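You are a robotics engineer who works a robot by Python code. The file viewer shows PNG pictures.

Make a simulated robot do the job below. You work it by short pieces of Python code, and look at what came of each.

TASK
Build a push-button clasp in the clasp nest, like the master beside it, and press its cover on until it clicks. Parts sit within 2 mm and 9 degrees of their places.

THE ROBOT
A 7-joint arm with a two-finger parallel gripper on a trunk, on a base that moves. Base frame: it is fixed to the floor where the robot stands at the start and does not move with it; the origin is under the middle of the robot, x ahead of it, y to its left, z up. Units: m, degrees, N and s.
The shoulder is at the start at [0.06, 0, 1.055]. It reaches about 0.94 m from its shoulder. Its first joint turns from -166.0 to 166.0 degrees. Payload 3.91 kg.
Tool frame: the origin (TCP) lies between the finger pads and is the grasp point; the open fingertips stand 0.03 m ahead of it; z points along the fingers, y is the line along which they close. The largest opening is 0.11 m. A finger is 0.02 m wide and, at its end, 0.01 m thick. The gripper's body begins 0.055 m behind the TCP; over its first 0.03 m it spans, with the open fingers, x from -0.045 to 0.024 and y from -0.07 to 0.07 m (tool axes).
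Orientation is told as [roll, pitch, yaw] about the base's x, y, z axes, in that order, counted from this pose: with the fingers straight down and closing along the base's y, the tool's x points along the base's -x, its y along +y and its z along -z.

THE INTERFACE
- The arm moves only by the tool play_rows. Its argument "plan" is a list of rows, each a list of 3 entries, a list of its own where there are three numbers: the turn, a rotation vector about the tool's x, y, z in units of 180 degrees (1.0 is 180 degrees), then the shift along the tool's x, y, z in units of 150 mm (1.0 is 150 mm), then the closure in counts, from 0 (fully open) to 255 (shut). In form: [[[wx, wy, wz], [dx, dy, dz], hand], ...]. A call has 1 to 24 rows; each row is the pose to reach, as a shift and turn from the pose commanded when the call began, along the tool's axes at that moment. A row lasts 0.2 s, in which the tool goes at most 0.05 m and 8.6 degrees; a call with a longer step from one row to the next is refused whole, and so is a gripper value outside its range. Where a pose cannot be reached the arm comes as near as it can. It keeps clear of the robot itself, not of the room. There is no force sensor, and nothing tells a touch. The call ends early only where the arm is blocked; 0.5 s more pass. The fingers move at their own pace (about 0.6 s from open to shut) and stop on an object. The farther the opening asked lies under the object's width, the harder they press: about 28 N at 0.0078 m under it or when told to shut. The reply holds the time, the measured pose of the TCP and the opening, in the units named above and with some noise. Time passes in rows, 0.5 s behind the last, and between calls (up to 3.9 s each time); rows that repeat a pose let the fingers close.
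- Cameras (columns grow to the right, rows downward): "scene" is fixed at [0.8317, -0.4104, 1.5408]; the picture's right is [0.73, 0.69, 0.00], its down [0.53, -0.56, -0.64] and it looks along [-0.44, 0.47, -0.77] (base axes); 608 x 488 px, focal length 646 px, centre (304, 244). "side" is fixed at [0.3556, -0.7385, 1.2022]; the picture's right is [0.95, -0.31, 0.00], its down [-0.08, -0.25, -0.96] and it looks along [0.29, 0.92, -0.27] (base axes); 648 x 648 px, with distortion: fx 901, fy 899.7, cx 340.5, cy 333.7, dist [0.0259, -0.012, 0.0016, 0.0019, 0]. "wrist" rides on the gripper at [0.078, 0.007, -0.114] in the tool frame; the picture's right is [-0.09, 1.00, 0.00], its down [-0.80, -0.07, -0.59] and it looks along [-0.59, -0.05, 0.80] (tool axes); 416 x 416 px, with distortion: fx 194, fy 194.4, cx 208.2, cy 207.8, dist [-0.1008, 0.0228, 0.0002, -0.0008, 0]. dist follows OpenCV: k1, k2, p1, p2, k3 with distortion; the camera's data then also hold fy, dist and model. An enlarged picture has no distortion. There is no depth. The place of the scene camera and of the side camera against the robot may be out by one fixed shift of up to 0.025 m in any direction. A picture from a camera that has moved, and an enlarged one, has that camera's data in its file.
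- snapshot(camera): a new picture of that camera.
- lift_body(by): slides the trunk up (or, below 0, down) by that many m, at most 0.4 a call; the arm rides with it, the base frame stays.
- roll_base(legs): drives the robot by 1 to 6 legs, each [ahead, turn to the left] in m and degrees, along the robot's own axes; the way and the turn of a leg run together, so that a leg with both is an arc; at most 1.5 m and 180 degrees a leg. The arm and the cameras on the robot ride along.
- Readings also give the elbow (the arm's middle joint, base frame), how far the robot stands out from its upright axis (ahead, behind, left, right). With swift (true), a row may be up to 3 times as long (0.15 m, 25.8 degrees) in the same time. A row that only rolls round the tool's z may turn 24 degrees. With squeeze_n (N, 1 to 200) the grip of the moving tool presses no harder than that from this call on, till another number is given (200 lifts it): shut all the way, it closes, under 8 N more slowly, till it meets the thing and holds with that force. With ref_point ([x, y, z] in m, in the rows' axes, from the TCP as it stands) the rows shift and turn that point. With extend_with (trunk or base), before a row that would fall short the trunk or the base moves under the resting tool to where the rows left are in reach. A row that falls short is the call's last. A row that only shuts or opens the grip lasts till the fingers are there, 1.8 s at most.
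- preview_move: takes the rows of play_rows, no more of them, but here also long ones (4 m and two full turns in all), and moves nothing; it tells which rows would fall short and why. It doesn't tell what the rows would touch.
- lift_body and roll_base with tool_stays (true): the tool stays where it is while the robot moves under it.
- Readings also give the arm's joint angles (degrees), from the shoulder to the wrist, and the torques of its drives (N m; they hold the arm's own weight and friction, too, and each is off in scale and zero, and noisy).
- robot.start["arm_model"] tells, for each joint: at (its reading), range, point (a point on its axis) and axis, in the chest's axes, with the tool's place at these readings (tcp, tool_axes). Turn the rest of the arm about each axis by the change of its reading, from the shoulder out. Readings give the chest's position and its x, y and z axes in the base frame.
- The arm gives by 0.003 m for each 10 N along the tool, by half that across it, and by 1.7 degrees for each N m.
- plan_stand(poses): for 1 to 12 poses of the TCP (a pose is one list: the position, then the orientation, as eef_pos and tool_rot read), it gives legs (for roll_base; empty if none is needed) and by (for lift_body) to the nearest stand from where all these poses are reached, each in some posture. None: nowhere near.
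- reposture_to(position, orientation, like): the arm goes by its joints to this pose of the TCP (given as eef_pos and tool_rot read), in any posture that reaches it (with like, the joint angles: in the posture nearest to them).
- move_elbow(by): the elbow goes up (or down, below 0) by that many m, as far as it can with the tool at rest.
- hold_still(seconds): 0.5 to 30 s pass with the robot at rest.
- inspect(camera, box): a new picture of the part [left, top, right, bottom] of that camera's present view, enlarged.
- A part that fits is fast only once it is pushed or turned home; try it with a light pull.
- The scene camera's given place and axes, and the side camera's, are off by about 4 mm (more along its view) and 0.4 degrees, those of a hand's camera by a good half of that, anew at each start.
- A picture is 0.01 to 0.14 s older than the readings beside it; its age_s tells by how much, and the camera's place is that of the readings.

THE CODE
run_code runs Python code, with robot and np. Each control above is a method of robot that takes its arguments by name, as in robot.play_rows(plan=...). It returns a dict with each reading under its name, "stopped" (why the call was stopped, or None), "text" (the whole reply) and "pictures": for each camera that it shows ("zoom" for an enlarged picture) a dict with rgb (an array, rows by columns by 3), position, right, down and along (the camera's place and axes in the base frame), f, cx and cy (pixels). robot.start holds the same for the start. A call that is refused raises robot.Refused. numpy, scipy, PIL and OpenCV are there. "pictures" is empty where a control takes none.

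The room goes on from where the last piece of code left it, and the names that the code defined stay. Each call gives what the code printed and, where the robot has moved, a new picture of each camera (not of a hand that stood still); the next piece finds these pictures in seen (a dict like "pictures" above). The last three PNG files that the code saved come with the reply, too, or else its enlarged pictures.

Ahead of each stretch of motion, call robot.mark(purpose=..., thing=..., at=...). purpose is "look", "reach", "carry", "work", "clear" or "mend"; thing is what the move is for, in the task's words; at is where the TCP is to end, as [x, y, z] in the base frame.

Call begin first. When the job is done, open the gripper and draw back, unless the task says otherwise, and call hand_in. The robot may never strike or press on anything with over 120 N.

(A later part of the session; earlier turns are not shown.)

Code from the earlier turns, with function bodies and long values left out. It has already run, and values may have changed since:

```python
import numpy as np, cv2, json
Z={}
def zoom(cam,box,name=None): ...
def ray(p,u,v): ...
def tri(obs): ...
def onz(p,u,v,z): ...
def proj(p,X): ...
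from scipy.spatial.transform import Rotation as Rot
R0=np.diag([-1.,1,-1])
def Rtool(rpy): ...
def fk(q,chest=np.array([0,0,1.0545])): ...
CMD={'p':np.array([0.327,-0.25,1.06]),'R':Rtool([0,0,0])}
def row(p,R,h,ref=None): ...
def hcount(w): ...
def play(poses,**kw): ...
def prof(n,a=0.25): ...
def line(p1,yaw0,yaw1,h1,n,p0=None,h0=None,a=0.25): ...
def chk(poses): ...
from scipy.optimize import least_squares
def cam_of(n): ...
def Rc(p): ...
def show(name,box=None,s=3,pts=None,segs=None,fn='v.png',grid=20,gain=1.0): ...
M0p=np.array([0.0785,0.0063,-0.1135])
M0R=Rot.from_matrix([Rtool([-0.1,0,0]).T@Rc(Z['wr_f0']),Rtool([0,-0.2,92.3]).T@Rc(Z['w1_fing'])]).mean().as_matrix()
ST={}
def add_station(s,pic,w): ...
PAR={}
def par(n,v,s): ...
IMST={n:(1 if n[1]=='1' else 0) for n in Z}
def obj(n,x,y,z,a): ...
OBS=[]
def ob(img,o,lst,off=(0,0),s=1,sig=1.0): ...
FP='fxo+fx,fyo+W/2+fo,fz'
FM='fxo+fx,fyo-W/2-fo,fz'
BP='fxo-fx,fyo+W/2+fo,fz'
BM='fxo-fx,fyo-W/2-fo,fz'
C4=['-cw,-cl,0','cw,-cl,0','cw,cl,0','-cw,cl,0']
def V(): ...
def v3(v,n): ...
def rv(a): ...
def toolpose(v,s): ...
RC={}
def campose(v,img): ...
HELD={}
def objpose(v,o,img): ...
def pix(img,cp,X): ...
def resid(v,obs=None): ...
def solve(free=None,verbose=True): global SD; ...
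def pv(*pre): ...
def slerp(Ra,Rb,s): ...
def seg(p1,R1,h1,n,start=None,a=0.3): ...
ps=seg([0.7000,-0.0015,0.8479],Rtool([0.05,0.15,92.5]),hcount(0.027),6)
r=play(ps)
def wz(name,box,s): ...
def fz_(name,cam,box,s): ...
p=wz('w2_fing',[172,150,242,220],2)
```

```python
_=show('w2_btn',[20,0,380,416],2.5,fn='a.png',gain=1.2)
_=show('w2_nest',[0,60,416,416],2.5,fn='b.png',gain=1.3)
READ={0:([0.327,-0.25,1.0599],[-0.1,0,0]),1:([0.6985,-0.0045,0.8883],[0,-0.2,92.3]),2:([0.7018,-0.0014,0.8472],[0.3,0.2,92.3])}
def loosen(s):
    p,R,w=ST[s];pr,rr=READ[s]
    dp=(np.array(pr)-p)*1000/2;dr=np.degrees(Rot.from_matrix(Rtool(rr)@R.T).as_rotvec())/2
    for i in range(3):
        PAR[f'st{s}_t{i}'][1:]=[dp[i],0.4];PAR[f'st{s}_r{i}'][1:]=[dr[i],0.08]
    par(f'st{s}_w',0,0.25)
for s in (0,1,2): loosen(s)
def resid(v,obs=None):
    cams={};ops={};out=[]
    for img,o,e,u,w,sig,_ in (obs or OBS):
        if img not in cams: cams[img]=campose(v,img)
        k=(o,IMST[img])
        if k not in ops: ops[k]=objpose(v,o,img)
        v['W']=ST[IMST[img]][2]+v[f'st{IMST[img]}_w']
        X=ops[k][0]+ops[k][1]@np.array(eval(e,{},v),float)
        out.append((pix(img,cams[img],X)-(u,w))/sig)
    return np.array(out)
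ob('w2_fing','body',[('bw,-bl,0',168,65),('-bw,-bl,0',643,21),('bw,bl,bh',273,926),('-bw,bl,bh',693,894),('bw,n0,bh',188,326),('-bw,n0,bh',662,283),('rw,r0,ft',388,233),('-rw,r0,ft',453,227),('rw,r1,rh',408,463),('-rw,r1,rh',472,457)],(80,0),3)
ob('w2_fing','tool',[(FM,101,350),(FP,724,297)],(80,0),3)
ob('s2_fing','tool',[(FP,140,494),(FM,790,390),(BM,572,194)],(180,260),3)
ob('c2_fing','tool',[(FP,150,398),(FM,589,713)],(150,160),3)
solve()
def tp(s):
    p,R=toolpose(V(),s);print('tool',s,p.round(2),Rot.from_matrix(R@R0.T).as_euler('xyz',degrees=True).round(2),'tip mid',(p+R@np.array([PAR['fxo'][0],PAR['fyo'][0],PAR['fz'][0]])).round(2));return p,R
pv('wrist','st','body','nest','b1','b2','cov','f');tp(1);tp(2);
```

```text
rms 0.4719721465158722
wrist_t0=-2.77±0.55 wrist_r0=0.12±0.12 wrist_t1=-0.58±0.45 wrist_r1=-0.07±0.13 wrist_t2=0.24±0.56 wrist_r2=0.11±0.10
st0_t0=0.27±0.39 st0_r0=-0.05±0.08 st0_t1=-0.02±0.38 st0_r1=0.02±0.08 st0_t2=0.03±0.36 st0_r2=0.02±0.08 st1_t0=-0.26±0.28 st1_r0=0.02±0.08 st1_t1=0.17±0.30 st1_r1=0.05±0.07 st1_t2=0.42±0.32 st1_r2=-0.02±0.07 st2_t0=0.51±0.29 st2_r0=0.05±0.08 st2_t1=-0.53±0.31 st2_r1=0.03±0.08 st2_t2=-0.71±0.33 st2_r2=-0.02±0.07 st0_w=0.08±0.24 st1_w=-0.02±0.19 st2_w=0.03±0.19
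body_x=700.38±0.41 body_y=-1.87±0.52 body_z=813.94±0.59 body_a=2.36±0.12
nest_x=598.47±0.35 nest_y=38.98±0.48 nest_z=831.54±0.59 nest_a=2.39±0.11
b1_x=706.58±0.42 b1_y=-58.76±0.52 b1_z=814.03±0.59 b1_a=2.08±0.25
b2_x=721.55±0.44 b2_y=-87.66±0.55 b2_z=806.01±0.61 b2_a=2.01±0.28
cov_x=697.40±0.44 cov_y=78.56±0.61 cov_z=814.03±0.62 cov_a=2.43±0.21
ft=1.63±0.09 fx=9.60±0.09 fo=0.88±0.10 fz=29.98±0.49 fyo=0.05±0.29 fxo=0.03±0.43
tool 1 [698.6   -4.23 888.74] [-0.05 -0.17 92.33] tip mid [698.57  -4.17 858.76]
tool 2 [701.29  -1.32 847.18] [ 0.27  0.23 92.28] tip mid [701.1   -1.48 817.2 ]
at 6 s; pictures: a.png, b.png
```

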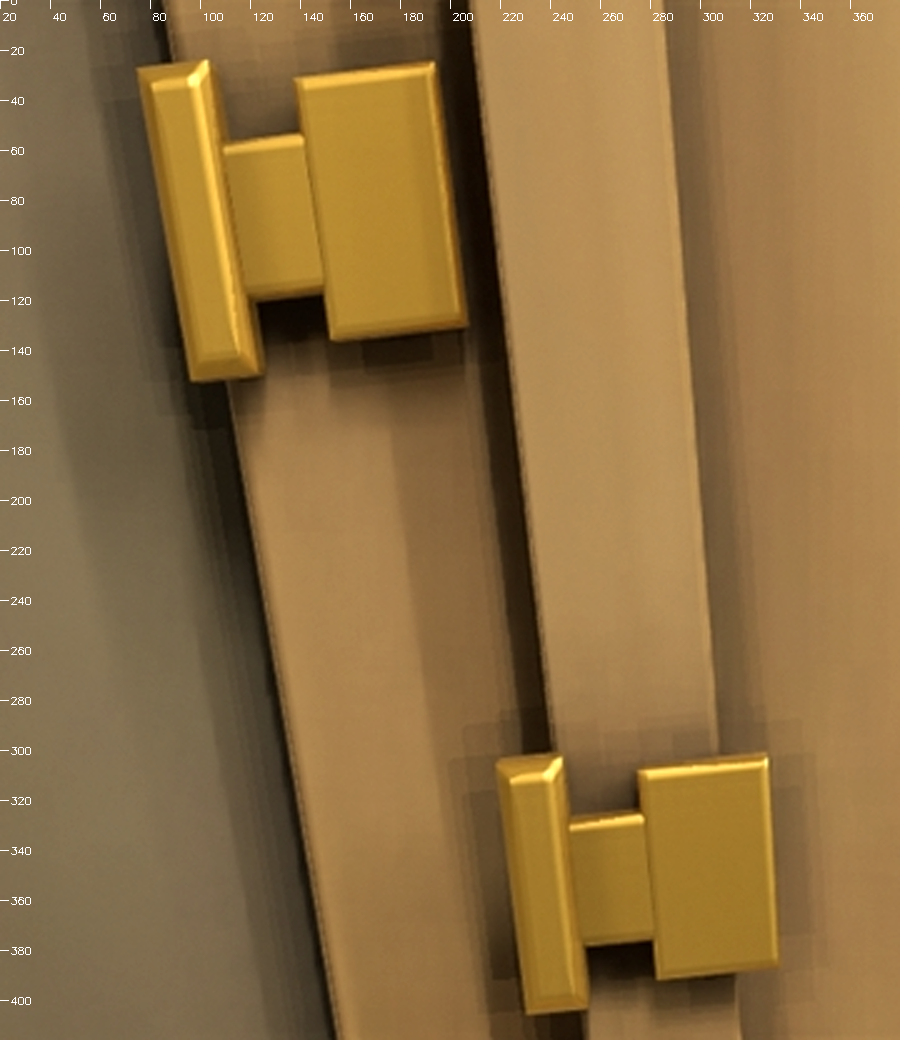

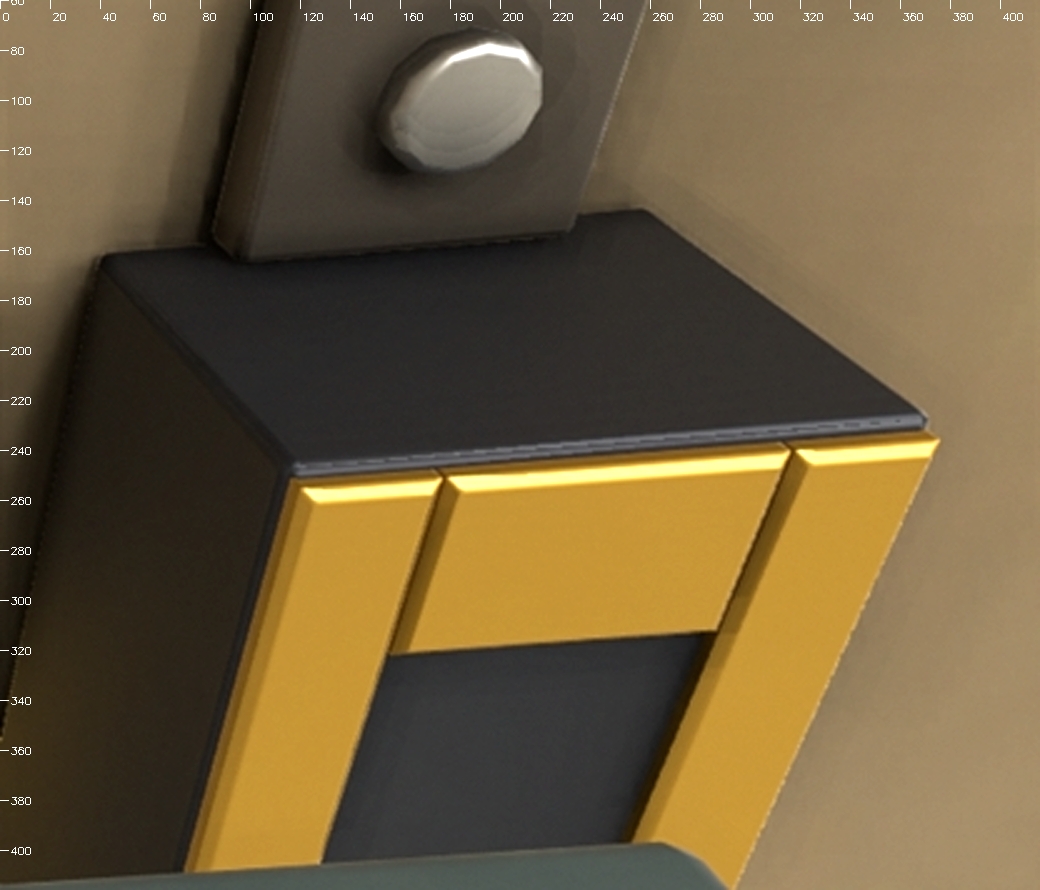

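```python
ob('w2_btn','b2',[('ht,-hw,hs',137,68),('0,-hw,hs',209,59),('ht,hw,hs',190,383),('0,hw,hs',263,378),('-nk,-blw,kh',294,78),('-tl,-blw,kh',436,61),('-nk,blw,kh',331,342),('-tl,blw,0',469,327),('0,-kw,kh',223,144),('-nk,-kw,kh',303,134),('-nk,kw,kh',324,294)],(20,0),2.5)
ob('w2_btn','b1',[('ht,-hw,hs',496,762),('0,-hw,hs',563,755),('ht,hw,hs',525,1015),('0,hw,hs',589,1010),('-nk,-blw,kh',637,769),('-tl,-blw,kh',769,755),('-nk,blw,kh',656,981),('-tl,blw,kh',778,967),('0,-kw,kh',569,820),('-nk,-kw,kh',643,814),('-nk,kw,kh',652,941)],(20,0),2.5)
ob('w2_nest','nest',[('nw,-nl,sh',298,487),('pw,-nl,sh',443,477),('-pw,-nl,sh',792,449),('-nw,-nl,sh',940,438),('pw-ch,-pl-ch,th',407,654),('-pw+ch,-pl-ch,th',716,630)],(0,60),2.5)
p1=CMD['p']+np.array([-0.0007,0,-0.0004]);R1=Rtool([0,0.05,92.55])
r=play([(p1,R1,CMD['h']),(p1,R1,255)],squeeze_n=15)
def station(s,r,box,name):
    p=wz(name,box,s);add_station(s,p,r['gripper_width']*1000);READ[s]=(r['eef_pos'],r['tool_rot']);loosen(s)
station(3,r,[172,140,242,210],'w3_fing')
fz_('s3_fing','side',[400,440,480,520],3)
fz_('c3_fing','scene',[400,335,480,399],3);
```

```text
stopped: None | cmd [ 0.6993 -0.0015  0.8475] [ 0.    0.05 92.55] | meas [0.7001, -0.0016, 0.8477] [0.0, 0.2, 92.3] w 0.0203 t 6.2
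  q [-7.9, 57.4, -14.6, 70.6, 15.1, 53.8, -101.5] tau [0.14, -24.19, -2.18, -6.91, -0.15, 0.02, 0.01] chest [-0.0004, -0.0009, 1.0548]
station 3 [ 0.6997 -0.0025  0.8482] [-0.08  0.1  92.27] 20.299999999999997
at 6 s; pictures: scene, wrist, side, 042_zoom.png, 043_zoom.png, 044_zoom.png
```

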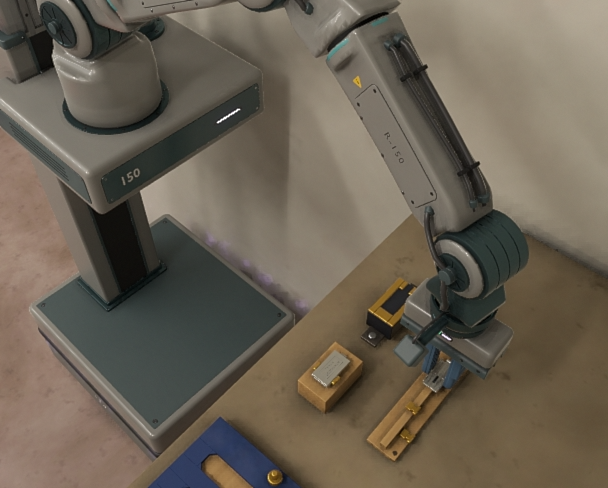

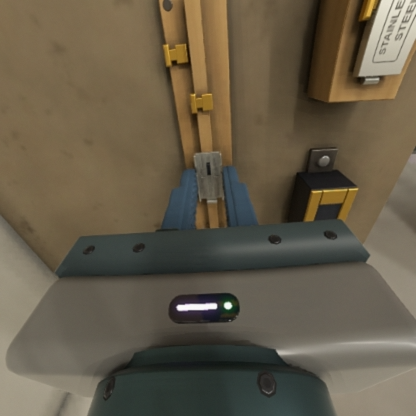

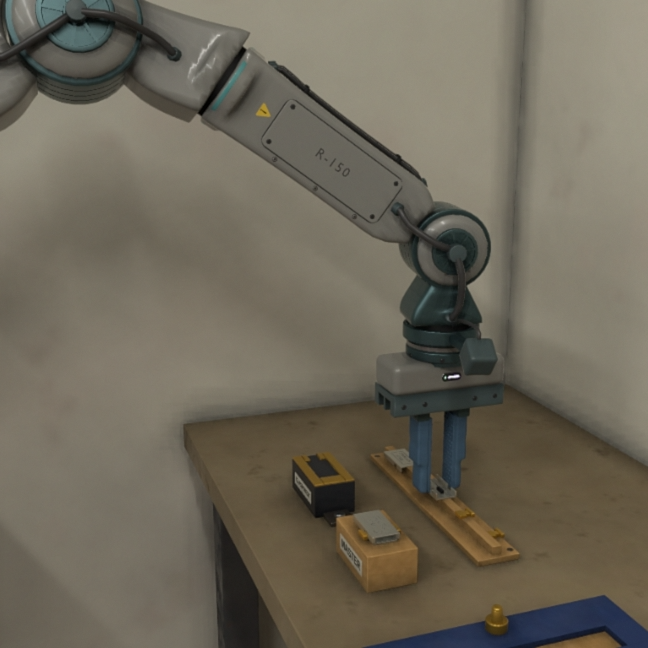

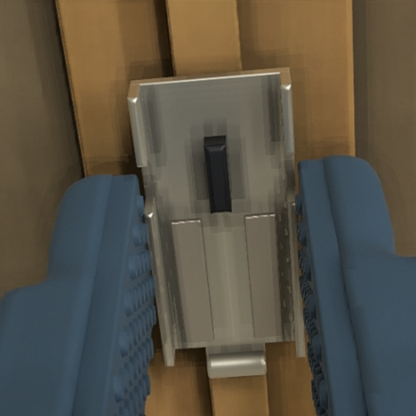

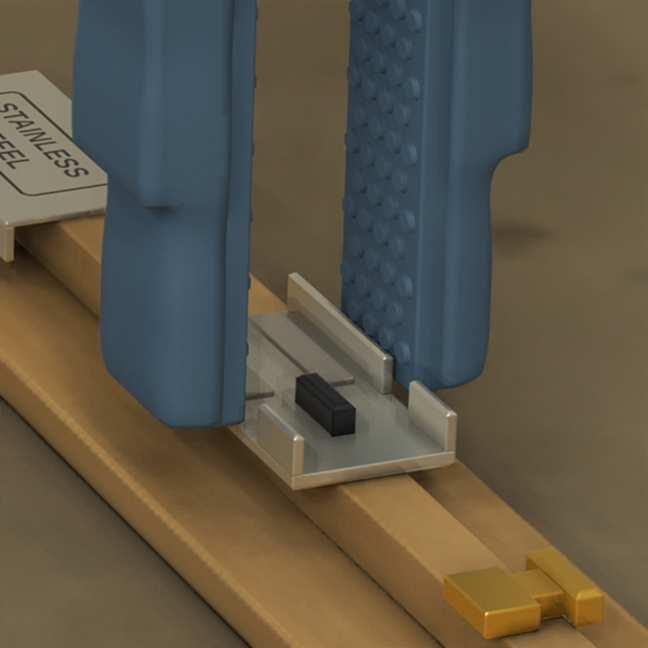

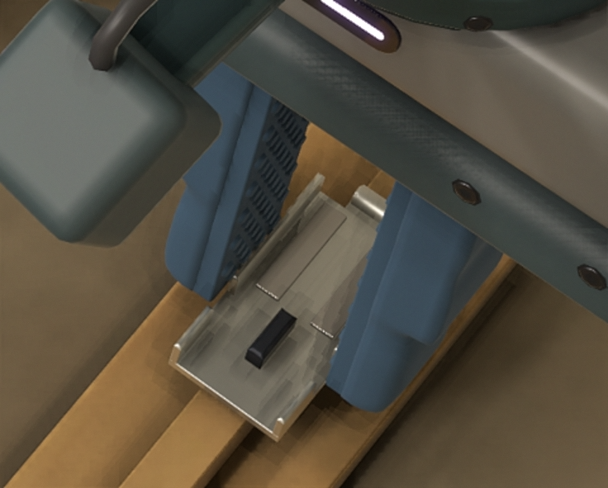

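```python
def smooth(t): t=np.clip(t,0,1);return t*t*(3-2*t)
def hop(p1,R1,h1,ztop,n,up=0.35,down=0.4,lead=0.14,tail=0.16,yaw=None,hwin=(0.15,0.7),start=None):
    """rise, travel and sink in one flowing path; travel runs from lead to 1-tail"""
    p0,Ra,h0=start or (CMD['p'],CMD['R'],CMD['h']);p1=np.array(p1,float);out=[]
    for t in np.arange(1,n+1)/n:
        u=np.clip((t-lead)/(1-tail-lead),0,1);a=0.3;v=1/(1-a)
        s=0.5*v*u*u/a if u<a else (1-0.5*v*(1-u)**2/a if u>1-a else v*(u-a/2))
        p=p0+(p1-p0)*s
        p[2]=p0[2]+(ztop-p0[2])*smooth(t/up)+(p1[2]-ztop)*smooth((t-1+down)/down)
        if yaw is None: R=slerp(Ra,R1,s)
        else:
            Y=Rot.from_euler('z',yaw,degrees=True).as_matrix()
            R=Rot.from_euler('z',yaw*s,degrees=True).as_matrix()@slerp(Ra,Y.T@R1,s)
        out.append((p,R,h0+(h1-h0)*smooth((t-hwin[0])/(hwin[1]-hwin[0]))))
    return out
tgt=CMD['p']+np.array([-0.1017,0.0409,0.0176+0.0045])
ps=hop(tgt,CMD['R'],255,CMD['p'][2]+0.042,13)
print(chk(ps));print(np.array([p for p,_,_ in ps]))
robot.mark(purpose='carry',thing='clasp body',at=[0.5985,0.039,0.865])
r=play(ps)
station(4,r,[172,140,242,210],'w4_fing')
fz_('s4_fing','side',[283,430,363,510],4)
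fz_('c4_fing','scene',[355,265,435,329],4);
```

```text
(13, [np.float64(0.01720840171124842), 0])
[[ 0.6993 -0.0015  0.8527]
 [ 0.6992 -0.0015  0.8647]
 [ 0.6952  0.0001  0.8782]
 [ 0.6854  0.0041  0.8878]
 [ 0.6703  0.0102  0.8895]
 [ 0.6544  0.0166  0.8895]
 [ 0.6384  0.023   0.8895]
 [ 0.6224  0.0294  0.8894]
 [ 0.6084  0.0351  0.8868]
 [ 0.6001  0.0384  0.8818]
 [ 0.5976  0.0394  0.8762]
 [ 0.5976  0.0394  0.8715]
 [ 0.5976  0.0394  0.8696]]
stopped: None | cmd [0.5976 0.0394 0.8696] [ 0.    0.05 92.55] | meas [0.5983, 0.0394, 0.8684] [0.0, 0.2, 92.3] w 0.0201 t 9.1
  q [-14.9, 42.6, -14.9, 97.1, 14.9, 42.2, -99.6] tau [0.19, -20.77, -1.34, -5.51, -0.01, -0.11, -0.02] chest [-0.0006, 0.0001, 1.0548]
station 4 [0.598  0.0387 0.8717] [ 0.03  0.11 92.32] 20.1
at 9 s; pictures: scene, wrist, side, 047_zoom.png, 048_zoom.png, 049_zoom.png
```

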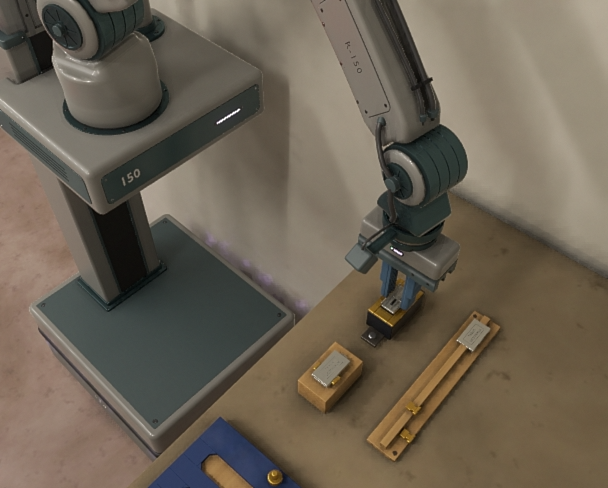

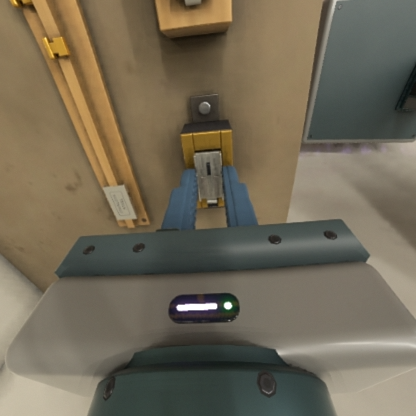

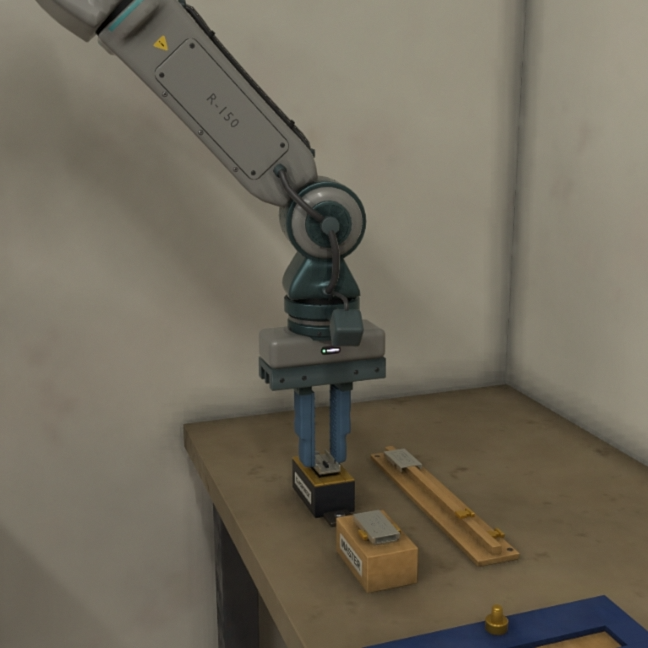

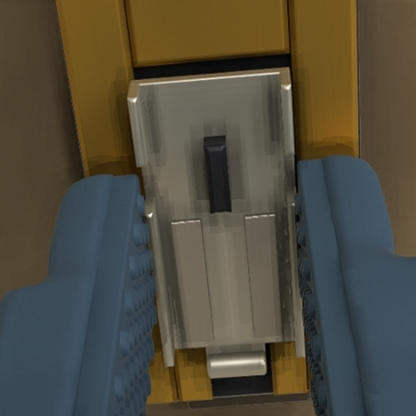

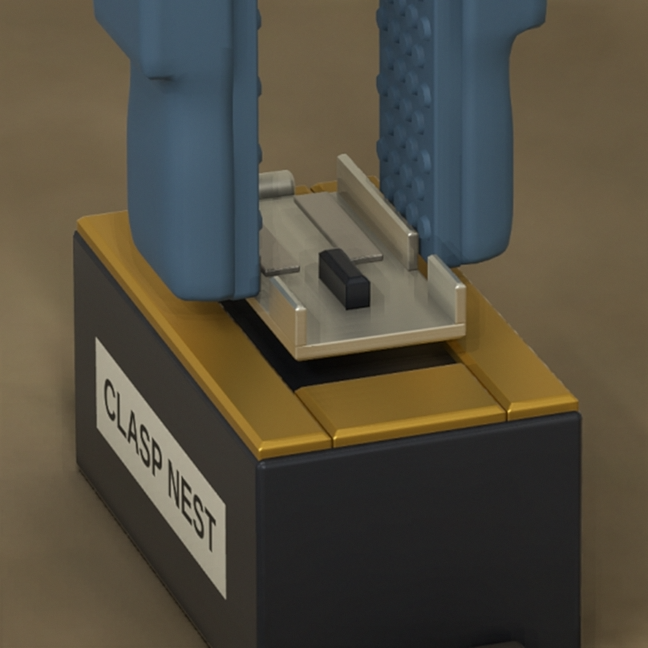

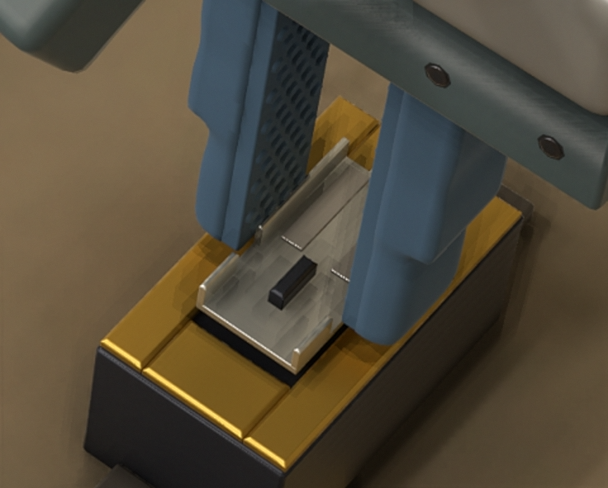

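```python
wz('w4_nest',[172,115,242,185],4)
_=show('w4_nest',[30,60,380,330],3,fn='a.png',gain=1.6)
_=show('s4_fing',[220,140,520,460],3,fn='b.png',gain=1.6)
_=show('c4_fing',[170,120,420,450],3,fn='c.png',gain=1.7)
print(Z['w4_nest']['position'],Z['w4_fing']['position'],seen['wrist']['position'],r['pictures'].keys())
```

```text
[ 0.5949 -0.0398  0.9854] [ 0.5949 -0.0398  0.9854] [ 0.5949 -0.0398  0.9854] dict_keys([])
at 9 s; pictures: a.png, b.png, c.png
```

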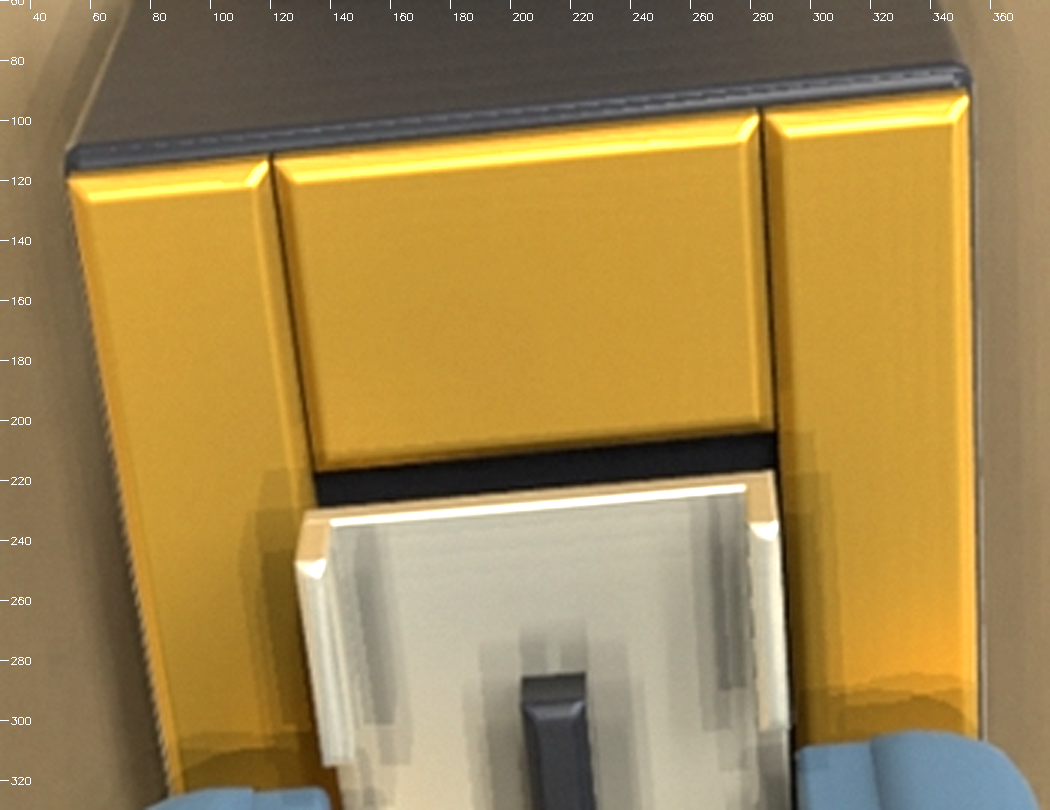

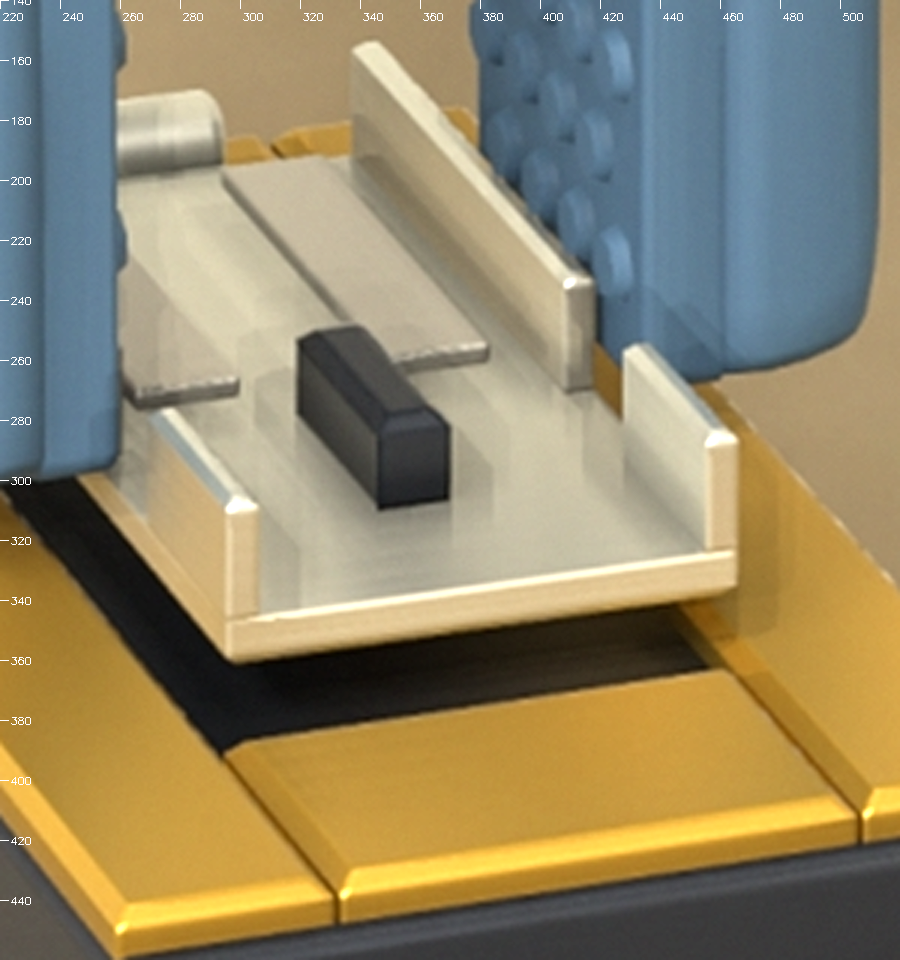

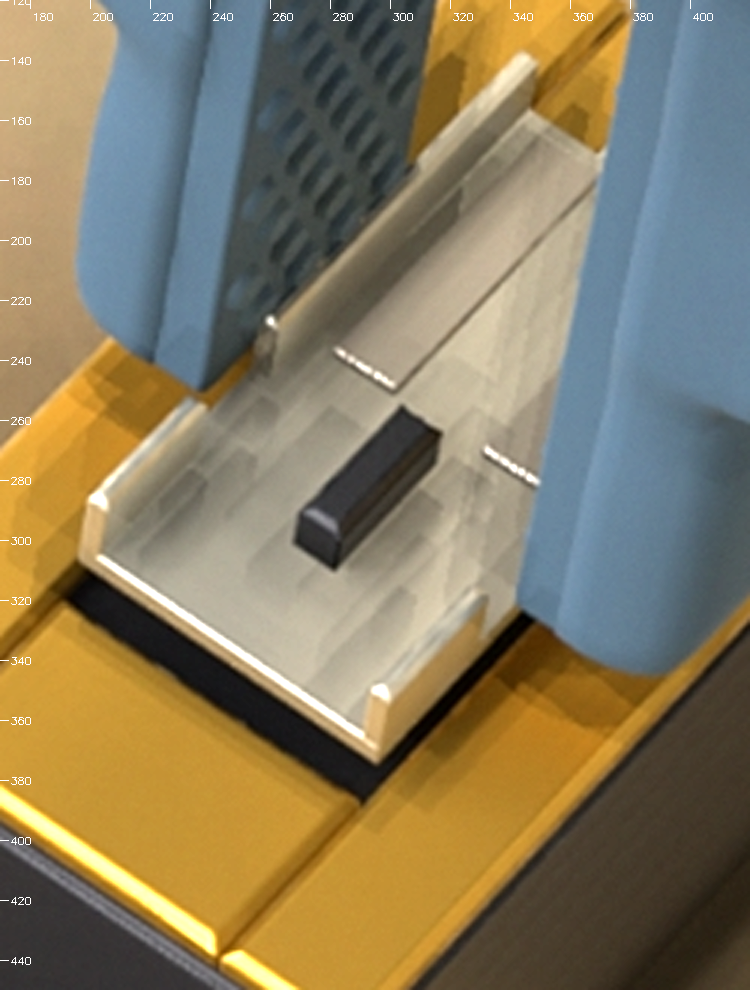

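```python
def loosen(s):
    p,R,w=ST[s];pr,rr=READ[s]
    dp=(np.array(pr)-p)*1000*0.6;dr=np.degrees(Rot.from_matrix(Rtool(rr)@R.T).as_rotvec())/2
    for i in range(3):
        PAR[f'st{s}_t{i}'][1:]=[dp[i],0.8 if i==2 else 0.5];PAR[f'st{s}_r{i}'][1:]=[dr[i],0.1]
    if f'st{s}_w' not in PAR: par(f'st{s}_w',0,0.25)
for s in ST: loosen(s)
obj('bod4',598.5,39,836,2.3);par('bod4_rx',0,1);par('bod4_ry',0,1)
ob('w4_nest','nest',[('nw,-nl,sh',67,180),('pw,-nl,sh',272,162),('-pw,-nl,sh',761,115),('-nw,-nl,sh',970,96),('pw,-pl,sh',316,473),('-pw,-pl,sh',776,431)],(30,60),3)
ob('w4_nest','bod4',[('bw,-bl,0',305,510),('-bw,-bl,0',774,469),('bw,n0,bh',323,768),('-bw,n0,bh',790,728),('rw,r0,ft',521,678),('-rw,r0,ft',585,672)],(30,60),3)
ob('w4_fing','bod4',[('bw,bl,bh',165,367),('-bw,bl,bh',306,357),('rw,r1,rh',211,213),('-rw,r1,rh',231.5,211.5)],sig=1.5)
ob('w4_nest','tool',[(FM,329,788),(FP,796,748)],(30,60),3)
ob('s4_fing','bod4',[('-bw,-bl,0',228,664),('bw,-bl,0',737,586),('bw,-bl,bh',739,431),('bw-wt,bl,bh',352,44),('-bw,-bl,bh',226,502),('-bw+wt,-bl,bh',258,499),('bw-wt,n1,ft',565,392),('bw,n1,ft',591,388),('bw,n1,bh',593,276),('-bw,n0,bh',151,411),('bw-wt,n0,bh',624,347),('-rw,r0,ft',378,510),('rw,r0,ft',449,500),('-rw,r1,ft',297,413),('rw,r0,rh',451,424),('-rw,r1,rh',297,340)],(220,140),3)
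ob('s4_fing','tool',[(FP,119,467)],(220,140),3)
ob('s4_fing','nest',[('-nw,-nl,sh',119,929),('-pw,-nl,0',337,924),('pw,-nl,0',861,845),('-pw,-pl,sh',223,754)],(220,140),3)
ob('c4_fing','bod4',[('-bw,-bl,0',78,556),('bw,-bl,0',378,767),('-bw,bl,bh',523,50),('-bw,n0,bh',190,396),('-rw,r0,ft',294,541),('rw,r0,ft',335,571),('-rw,r1,rh',402,404),('rw,r1,rh',443,433)],(170,120),3)
ob('c4_fing','tool',[(FP,202,393),(FM,516,606)],(170,120),3)
solve()
pv('wrist','st4','bod4','nest','b1','b2','cov','f');[tp(s) for s in (1,2,4)];
def rel(a,b):
    v=V();pa,Ra=objpose(v,a,'sc_nest');pb,Rb=objpose(v,b,'sc_nest')
    d=Rb.T@(pa-pb);print(a,'in',b,d.round(2),Rot.from_matrix(Rb.T@Ra).as_euler('xyz',degrees=True).round(2));return d
rel('bod4','nest')
print({k:float(round(PAR[k][0],2)) for k in 'bw bl ft bh wt n0 n1 rw r0 r1 rh pw pl nw nl sh th ch sw hw ht hs kw kh blw tl nk cw cl'.split()})
```

```text
rms 0.4888501542349917
wrist_t0=-2.91±0.54 wrist_r0=0.15±0.11 wrist_t1=-0.60±0.42 wrist_r1=-0.05±0.12 wrist_t2=0.31±0.56 wrist_r2=0.07±0.10
st4_t0=0.71±0.31 st4_r0=-0.03±0.10 st4_t1=0.93±0.34 st4_r1=-0.02±0.10 st4_t2=-2.15±0.45 st4_r2=0.00±0.08 st4_w=-0.01±0.17
bod4_x=598.66±0.38 bod4_y=38.96±0.49 bod4_z=836.36±0.66 bod4_a=2.40±0.15 bod4_rx=-0.21±0.19 bod4_ry=0.50±0.24
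nest_x=598.37±0.38 nest_y=38.72±0.49 nest_z=831.64±0.66 nest_a=2.40±0.10
b1_x=706.44±0.46 b1_y=-58.95±0.54 b1_z=814.15±0.67 b1_a=2.06±0.21
b2_x=721.40±0.49 b2_y=-87.80±0.57 b2_z=806.10±0.69 b2_a=2.19±0.22
cov_x=697.26±0.48 cov_y=78.31±0.62 cov_z=814.14±0.70 cov_a=2.44±0.21
ft=1.66±0.07 fx=9.58±0.09 fo=0.87±0.08 fz=29.97±0.49 fyo=-0.01±0.29 fxo=0.01±0.43
tool 1 [698.41  -4.48 888.86] [-0.02 -0.19 92.31] tip mid [698.43  -4.4  858.89]
tool 2 [701.1   -1.5  847.24] [ 0.24  0.26 92.3 ] tip mid [700.99  -1.65 817.27]
tool 4 [598.68  39.6  869.59] [ 0.01  0.15 92.32] tip mid [598.68  39.5  839.62]
bod4 in nest [0.3  0.22 4.72] [-0.21  0.5   0.  ]
{'bw': 10.5, 'bl': 21.0, 'ft': 1.66, 'bh': 6.43, 'wt': 1.27, 'n0': -11.5, 'n1': -4.52, 'rw': 1.47, 'r0': -12.94, 'r1': -3.06, 'rh': 4.78, 'pw': 10.59, 'pl': 21.25, 'nw': 19.51, 'nl': 35.03, 'sh': 1.17, 'th': 1.97, 'ch': 0.69, 'sw': 5.0, 'hw': 6.05, 'ht': 3.49, 'hs': 3.23, 'kw': 3.03, 'kh': 2.86, 'blw': 5.01, 'tl': 10.8, 'nk': 3.91, 'cw': 11.92, 'cl': 21.96}
at 9 s; pictures: none, as the robot has not moved
```

```python
ps=seg(CMD['p']+np.array([-0.0003,-0.0002,-0.0052]),CMD['R'],255,4)
r=play(ps)
station(5,r,[172,115,242,185],'w5_nest')
fz_('s5_fing','side',[283,430,363,510],5)
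fz_('c5_fing','scene',[355,265,435,329],5);
```

```text
stopped: None | cmd [0.5973 0.0392 0.8644] [ 0.    0.05 92.55] | meas [0.5996, 0.0394, 0.8659] [-0.2, 0.0, 92.4] w 0.0201 t 10.0
  q [-14.7, 42.9, -14.6, 97.4, 15.0, 41.5, -99.8] tau [-0.26, -18.31, -1.23, -5.16, -0.08, -0.21, 0.04] chest [-0.001, 0.0001, 1.0549]
station 5 [0.598  0.0399 0.8657] [-0.29  0.13 92.36] 20.1
at 10 s; pictures: scene, wrist, side, 053_zoom.png, 054_zoom.png, 055_zoom.png
```

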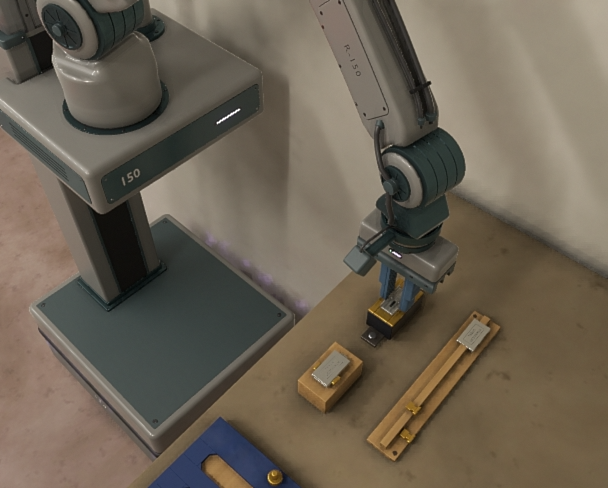

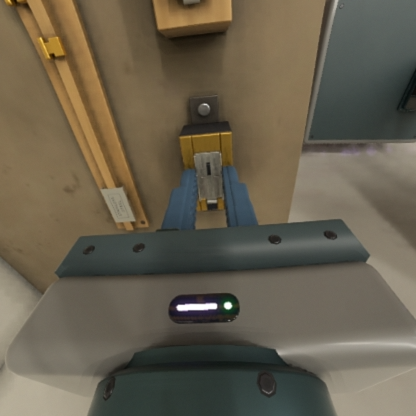

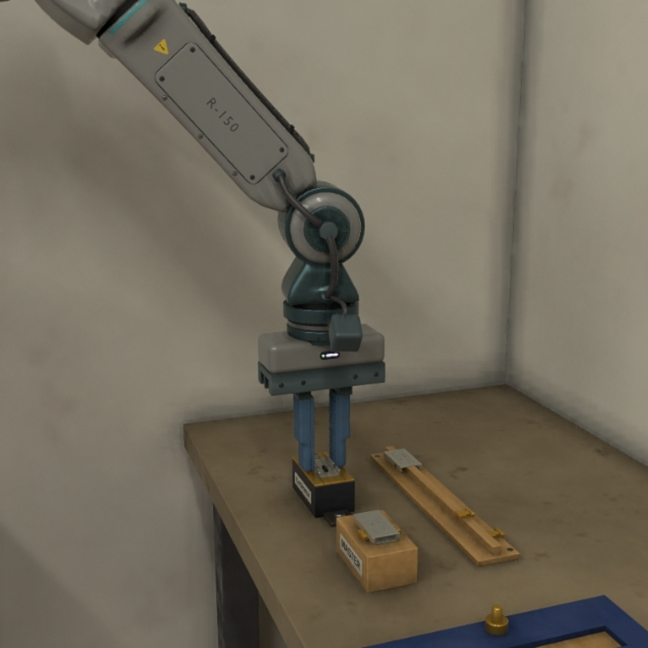

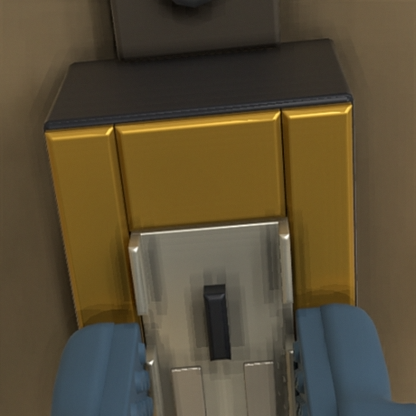

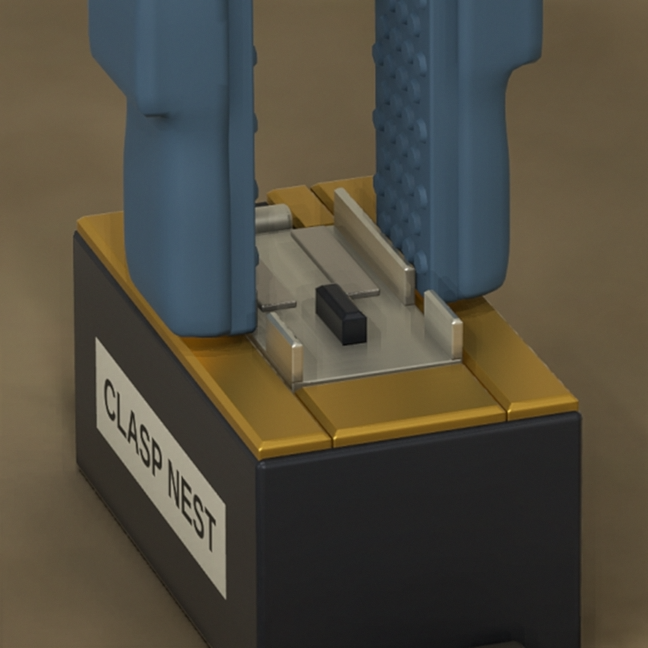

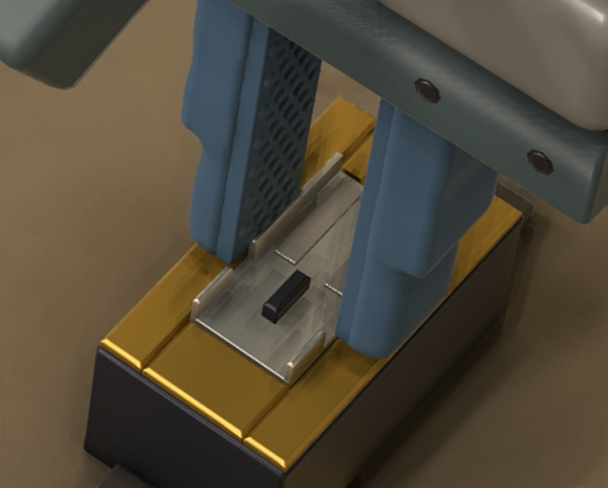

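```python
def boxe(x0,x1,y0,y1,z0,z1):
    c=[(x,y,z) for x in(x0,x1) for y in(y0,y1) for z in(z0,z1)]
    return [(c[i],c[j]) for i in range(8) for j in range(i+1,8) if bin(i^j).count('1')==1]
def wire(kind,v):
    g=type('g',(),v)
    if kind=='body':
        e=boxe(-g.rw,g.rw,g.r0,g.r1,g.ft,g.rh)
        for s in(-1,1):
            e+=boxe(s*g.bw,s*(g.bw-g.wt),-g.bl,g.n0,g.ft,g.bh)+boxe(s*g.bw,s*(g.bw-g.wt),g.n1,g.bl,g.ft,g.bh)
        return e
    if kind=='btn': return boxe(0,g.ht,-g.hw,g.hw,0,g.hs)+boxe(-g.nk,0,-g.kw,g.kw,0,g.kh)+boxe(-g.tl,-g.nk,-g.blw,g.blw,0,g.kh)
    if kind=='cov': return boxe(-g.cw,g.cw,-g.cl,g.cl,-5.5,0)
def overlay(img,items,box,s,fn,gain=1.5):
    v=V();cp=campose(v,img);segs=[]
    for kind,pose in items:
        p,R=objpose(v,pose,img) if isinstance(pose,str) else pose
        for a,b in wire(kind,v): segs.append((pix(img,cp,p+R@np.array(a)),pix(img,cp,p+R@np.array(b))))
    show(img,box,s,segs=segs,fn=fn,gain=gain)
overlay('s5_fing',[('body','nest')],[240,170,500,410],3.5,'a.png')
overlay('c5_fing',[('body','nest')],[170,130,400,400],3.5,'b.png')
```

```text
at 10 s; pictures: a.png, b.png
```

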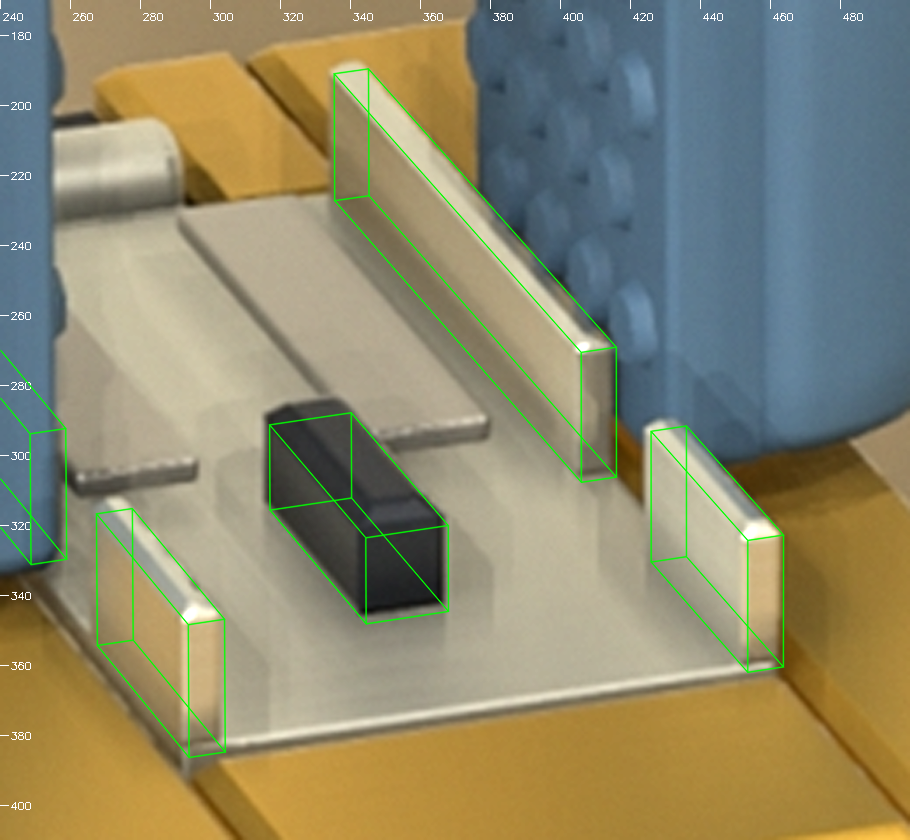

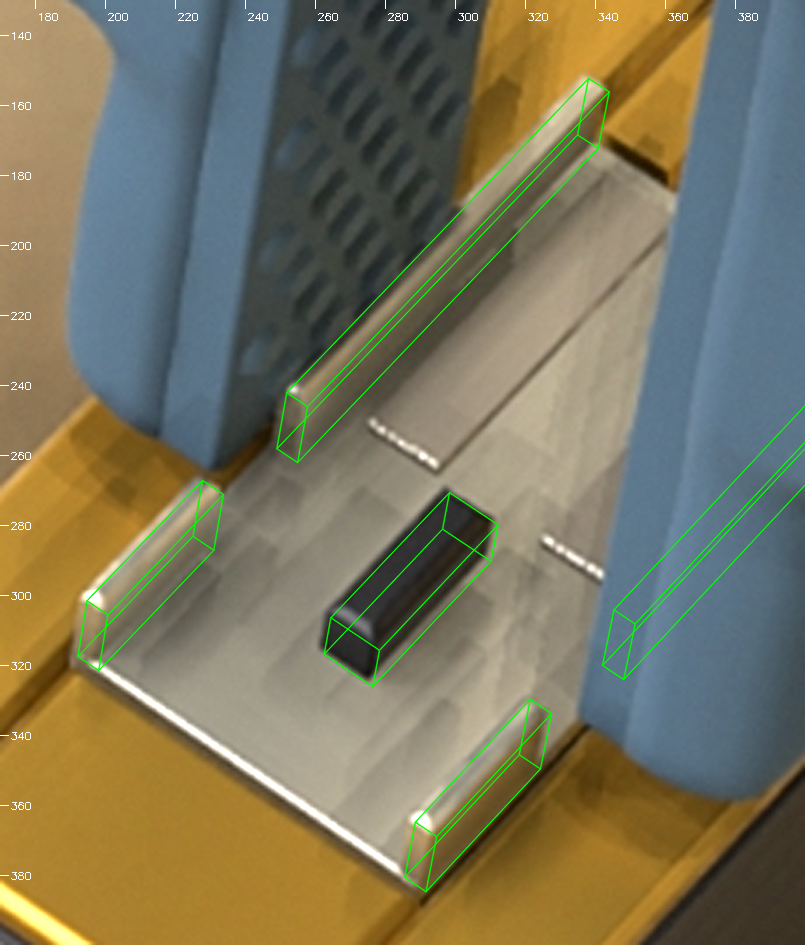

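```python
OFF=np.array([1.0,0,-0.3])
def btn_grip(o,edge=-0.8,tip=0.8):
    p,R=objpose(V(),o,'sc_nest');return p+R@np.array([edge+10,0,tip+30])
g=btn_grip('b1');print(g)
robot.mark(purpose='clear',thing='clasp body',at=[0.598,0.039,0.877])
p0=CMD['p'].copy();h=hcount(0.028)
r=play([(p0,CMD['R'],h),(p0+[0,0,0.003],CMD['R'],h),(p0+[0,0,0.012],CMD['R'],h)])
ps=hop((g-OFF)/1000,Rtool([0,0,2.05]),hcount(0.020),0.895,17,up=0.25,down=0.4,lead=0.0,tail=0.14)
print(chk(ps));print(np.array([p for p,_,_ in ps]))
robot.mark(purpose='reach',thing='push button',at=list(g/1000))
r=play(ps)
station(6,r,[172,130,242,200],'w6_fing')
fz_('s6_fing','side',[440,470,510,540],6)
fz_('c6_fing','scene',[380,375,460,439],6);
```

```text
[715.6331 -58.6166 844.9464]
stopped: None | cmd [0.5973 0.0392 0.8764] [ 0.    0.05 92.55] | meas [0.5969, 0.0387, 0.8757] [-0.3, 0.1, 92.4] w 0.0283 t 11.2
  q [-14.8, 41.8, -14.8, 97.5, 14.5, 42.5, -99.5] tau [0.19, -20.34, -1.53, -5.75, -0.1, 0.06, -0.01] chest [-0.0008, 0.0001, 1.0548]
(17, [np.float64(0.01492656420467286), np.float64(8.843073169193596)])
[[ 0.5986  0.0381  0.879 ]
 [ 0.6025  0.0348  0.8849]
 [ 0.6091  0.0294  0.8911]
 [ 0.6182  0.0218  0.8948]
 [ 0.6295  0.0124  0.895 ]
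 [ 0.6409  0.0028  0.895 ]
 [ 0.6524 -0.0067  0.895 ]
 [ 0.6639 -0.0163  0.895 ]
 [ 0.6753 -0.0259  0.895 ]
 [ 0.6868 -0.0354  0.895 ]
 [ 0.6975 -0.0443  0.8931]
 [ 0.7057 -0.0511  0.8864]
 [ 0.7112 -0.0558  0.8766]
 [ 0.7141 -0.0582  0.8658]
 [ 0.7146 -0.0586  0.8556]
 [ 0.7146 -0.0586  0.8482]
 [ 0.7146 -0.0586  0.8452]]
Traceback (most recent call last):
  File "code27", line 12, in <module>
    r=play(ps)
  File "code9", line 7, in play
    r=robot.play_rows(plan=rows,**kw)
Refused: row 5 steps farther than a row can; nothing moved
at 11 s; pictures: scene, wrist, side
```

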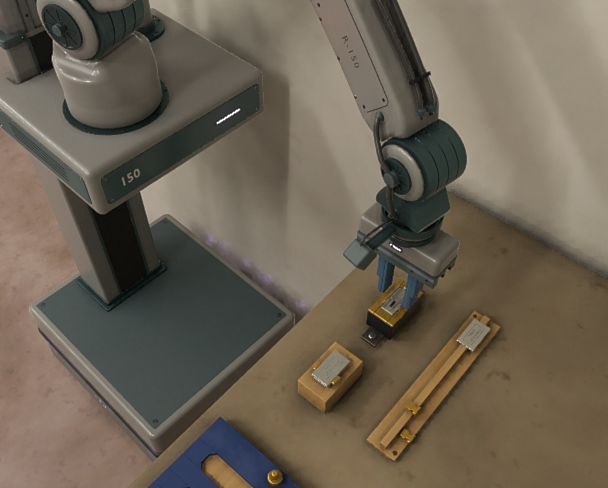

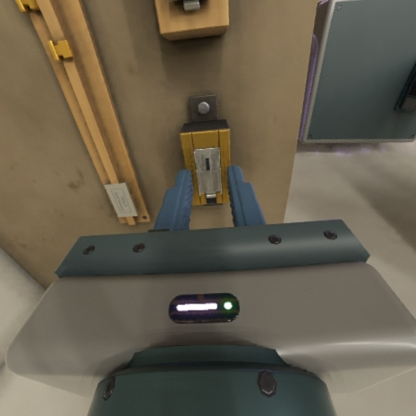

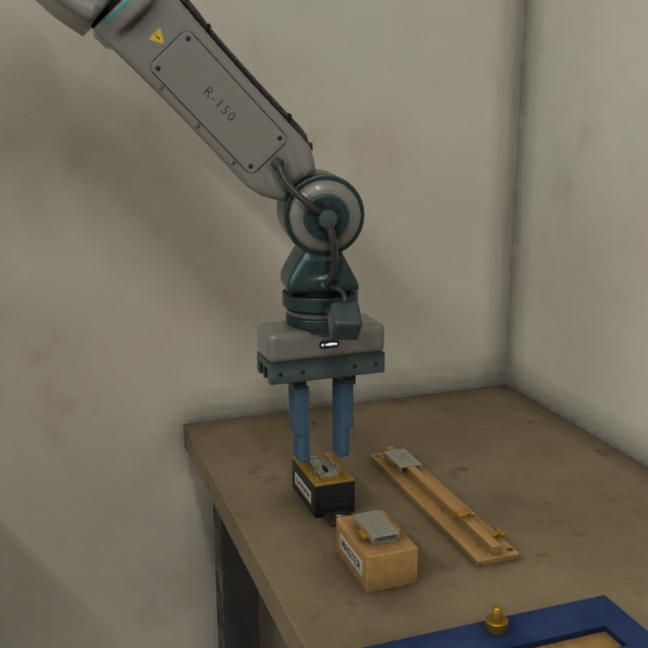

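```python
station(6,r,[172,135,242,205],'w6_body')
fz_('s6_body','side',[290,435,360,505],6)
fz_('c6_body','scene',[355,265,435,329],6)
_=show('w6_body',[90,40,330,390],3,fn='a.png',gain=1.4)
_=show('s6_body',[160,130,480,430],3,fn='b.png',gain=1.5)
_=show('c6_body',[170,130,430,400],3,fn='c.png',gain=1.6)
```

```text
station 6 [0.5966 0.0383 0.8763] [-0.19  0.08 92.48] 28.299999999999997
at 11 s; pictures: a.png, b.png, c.png
```

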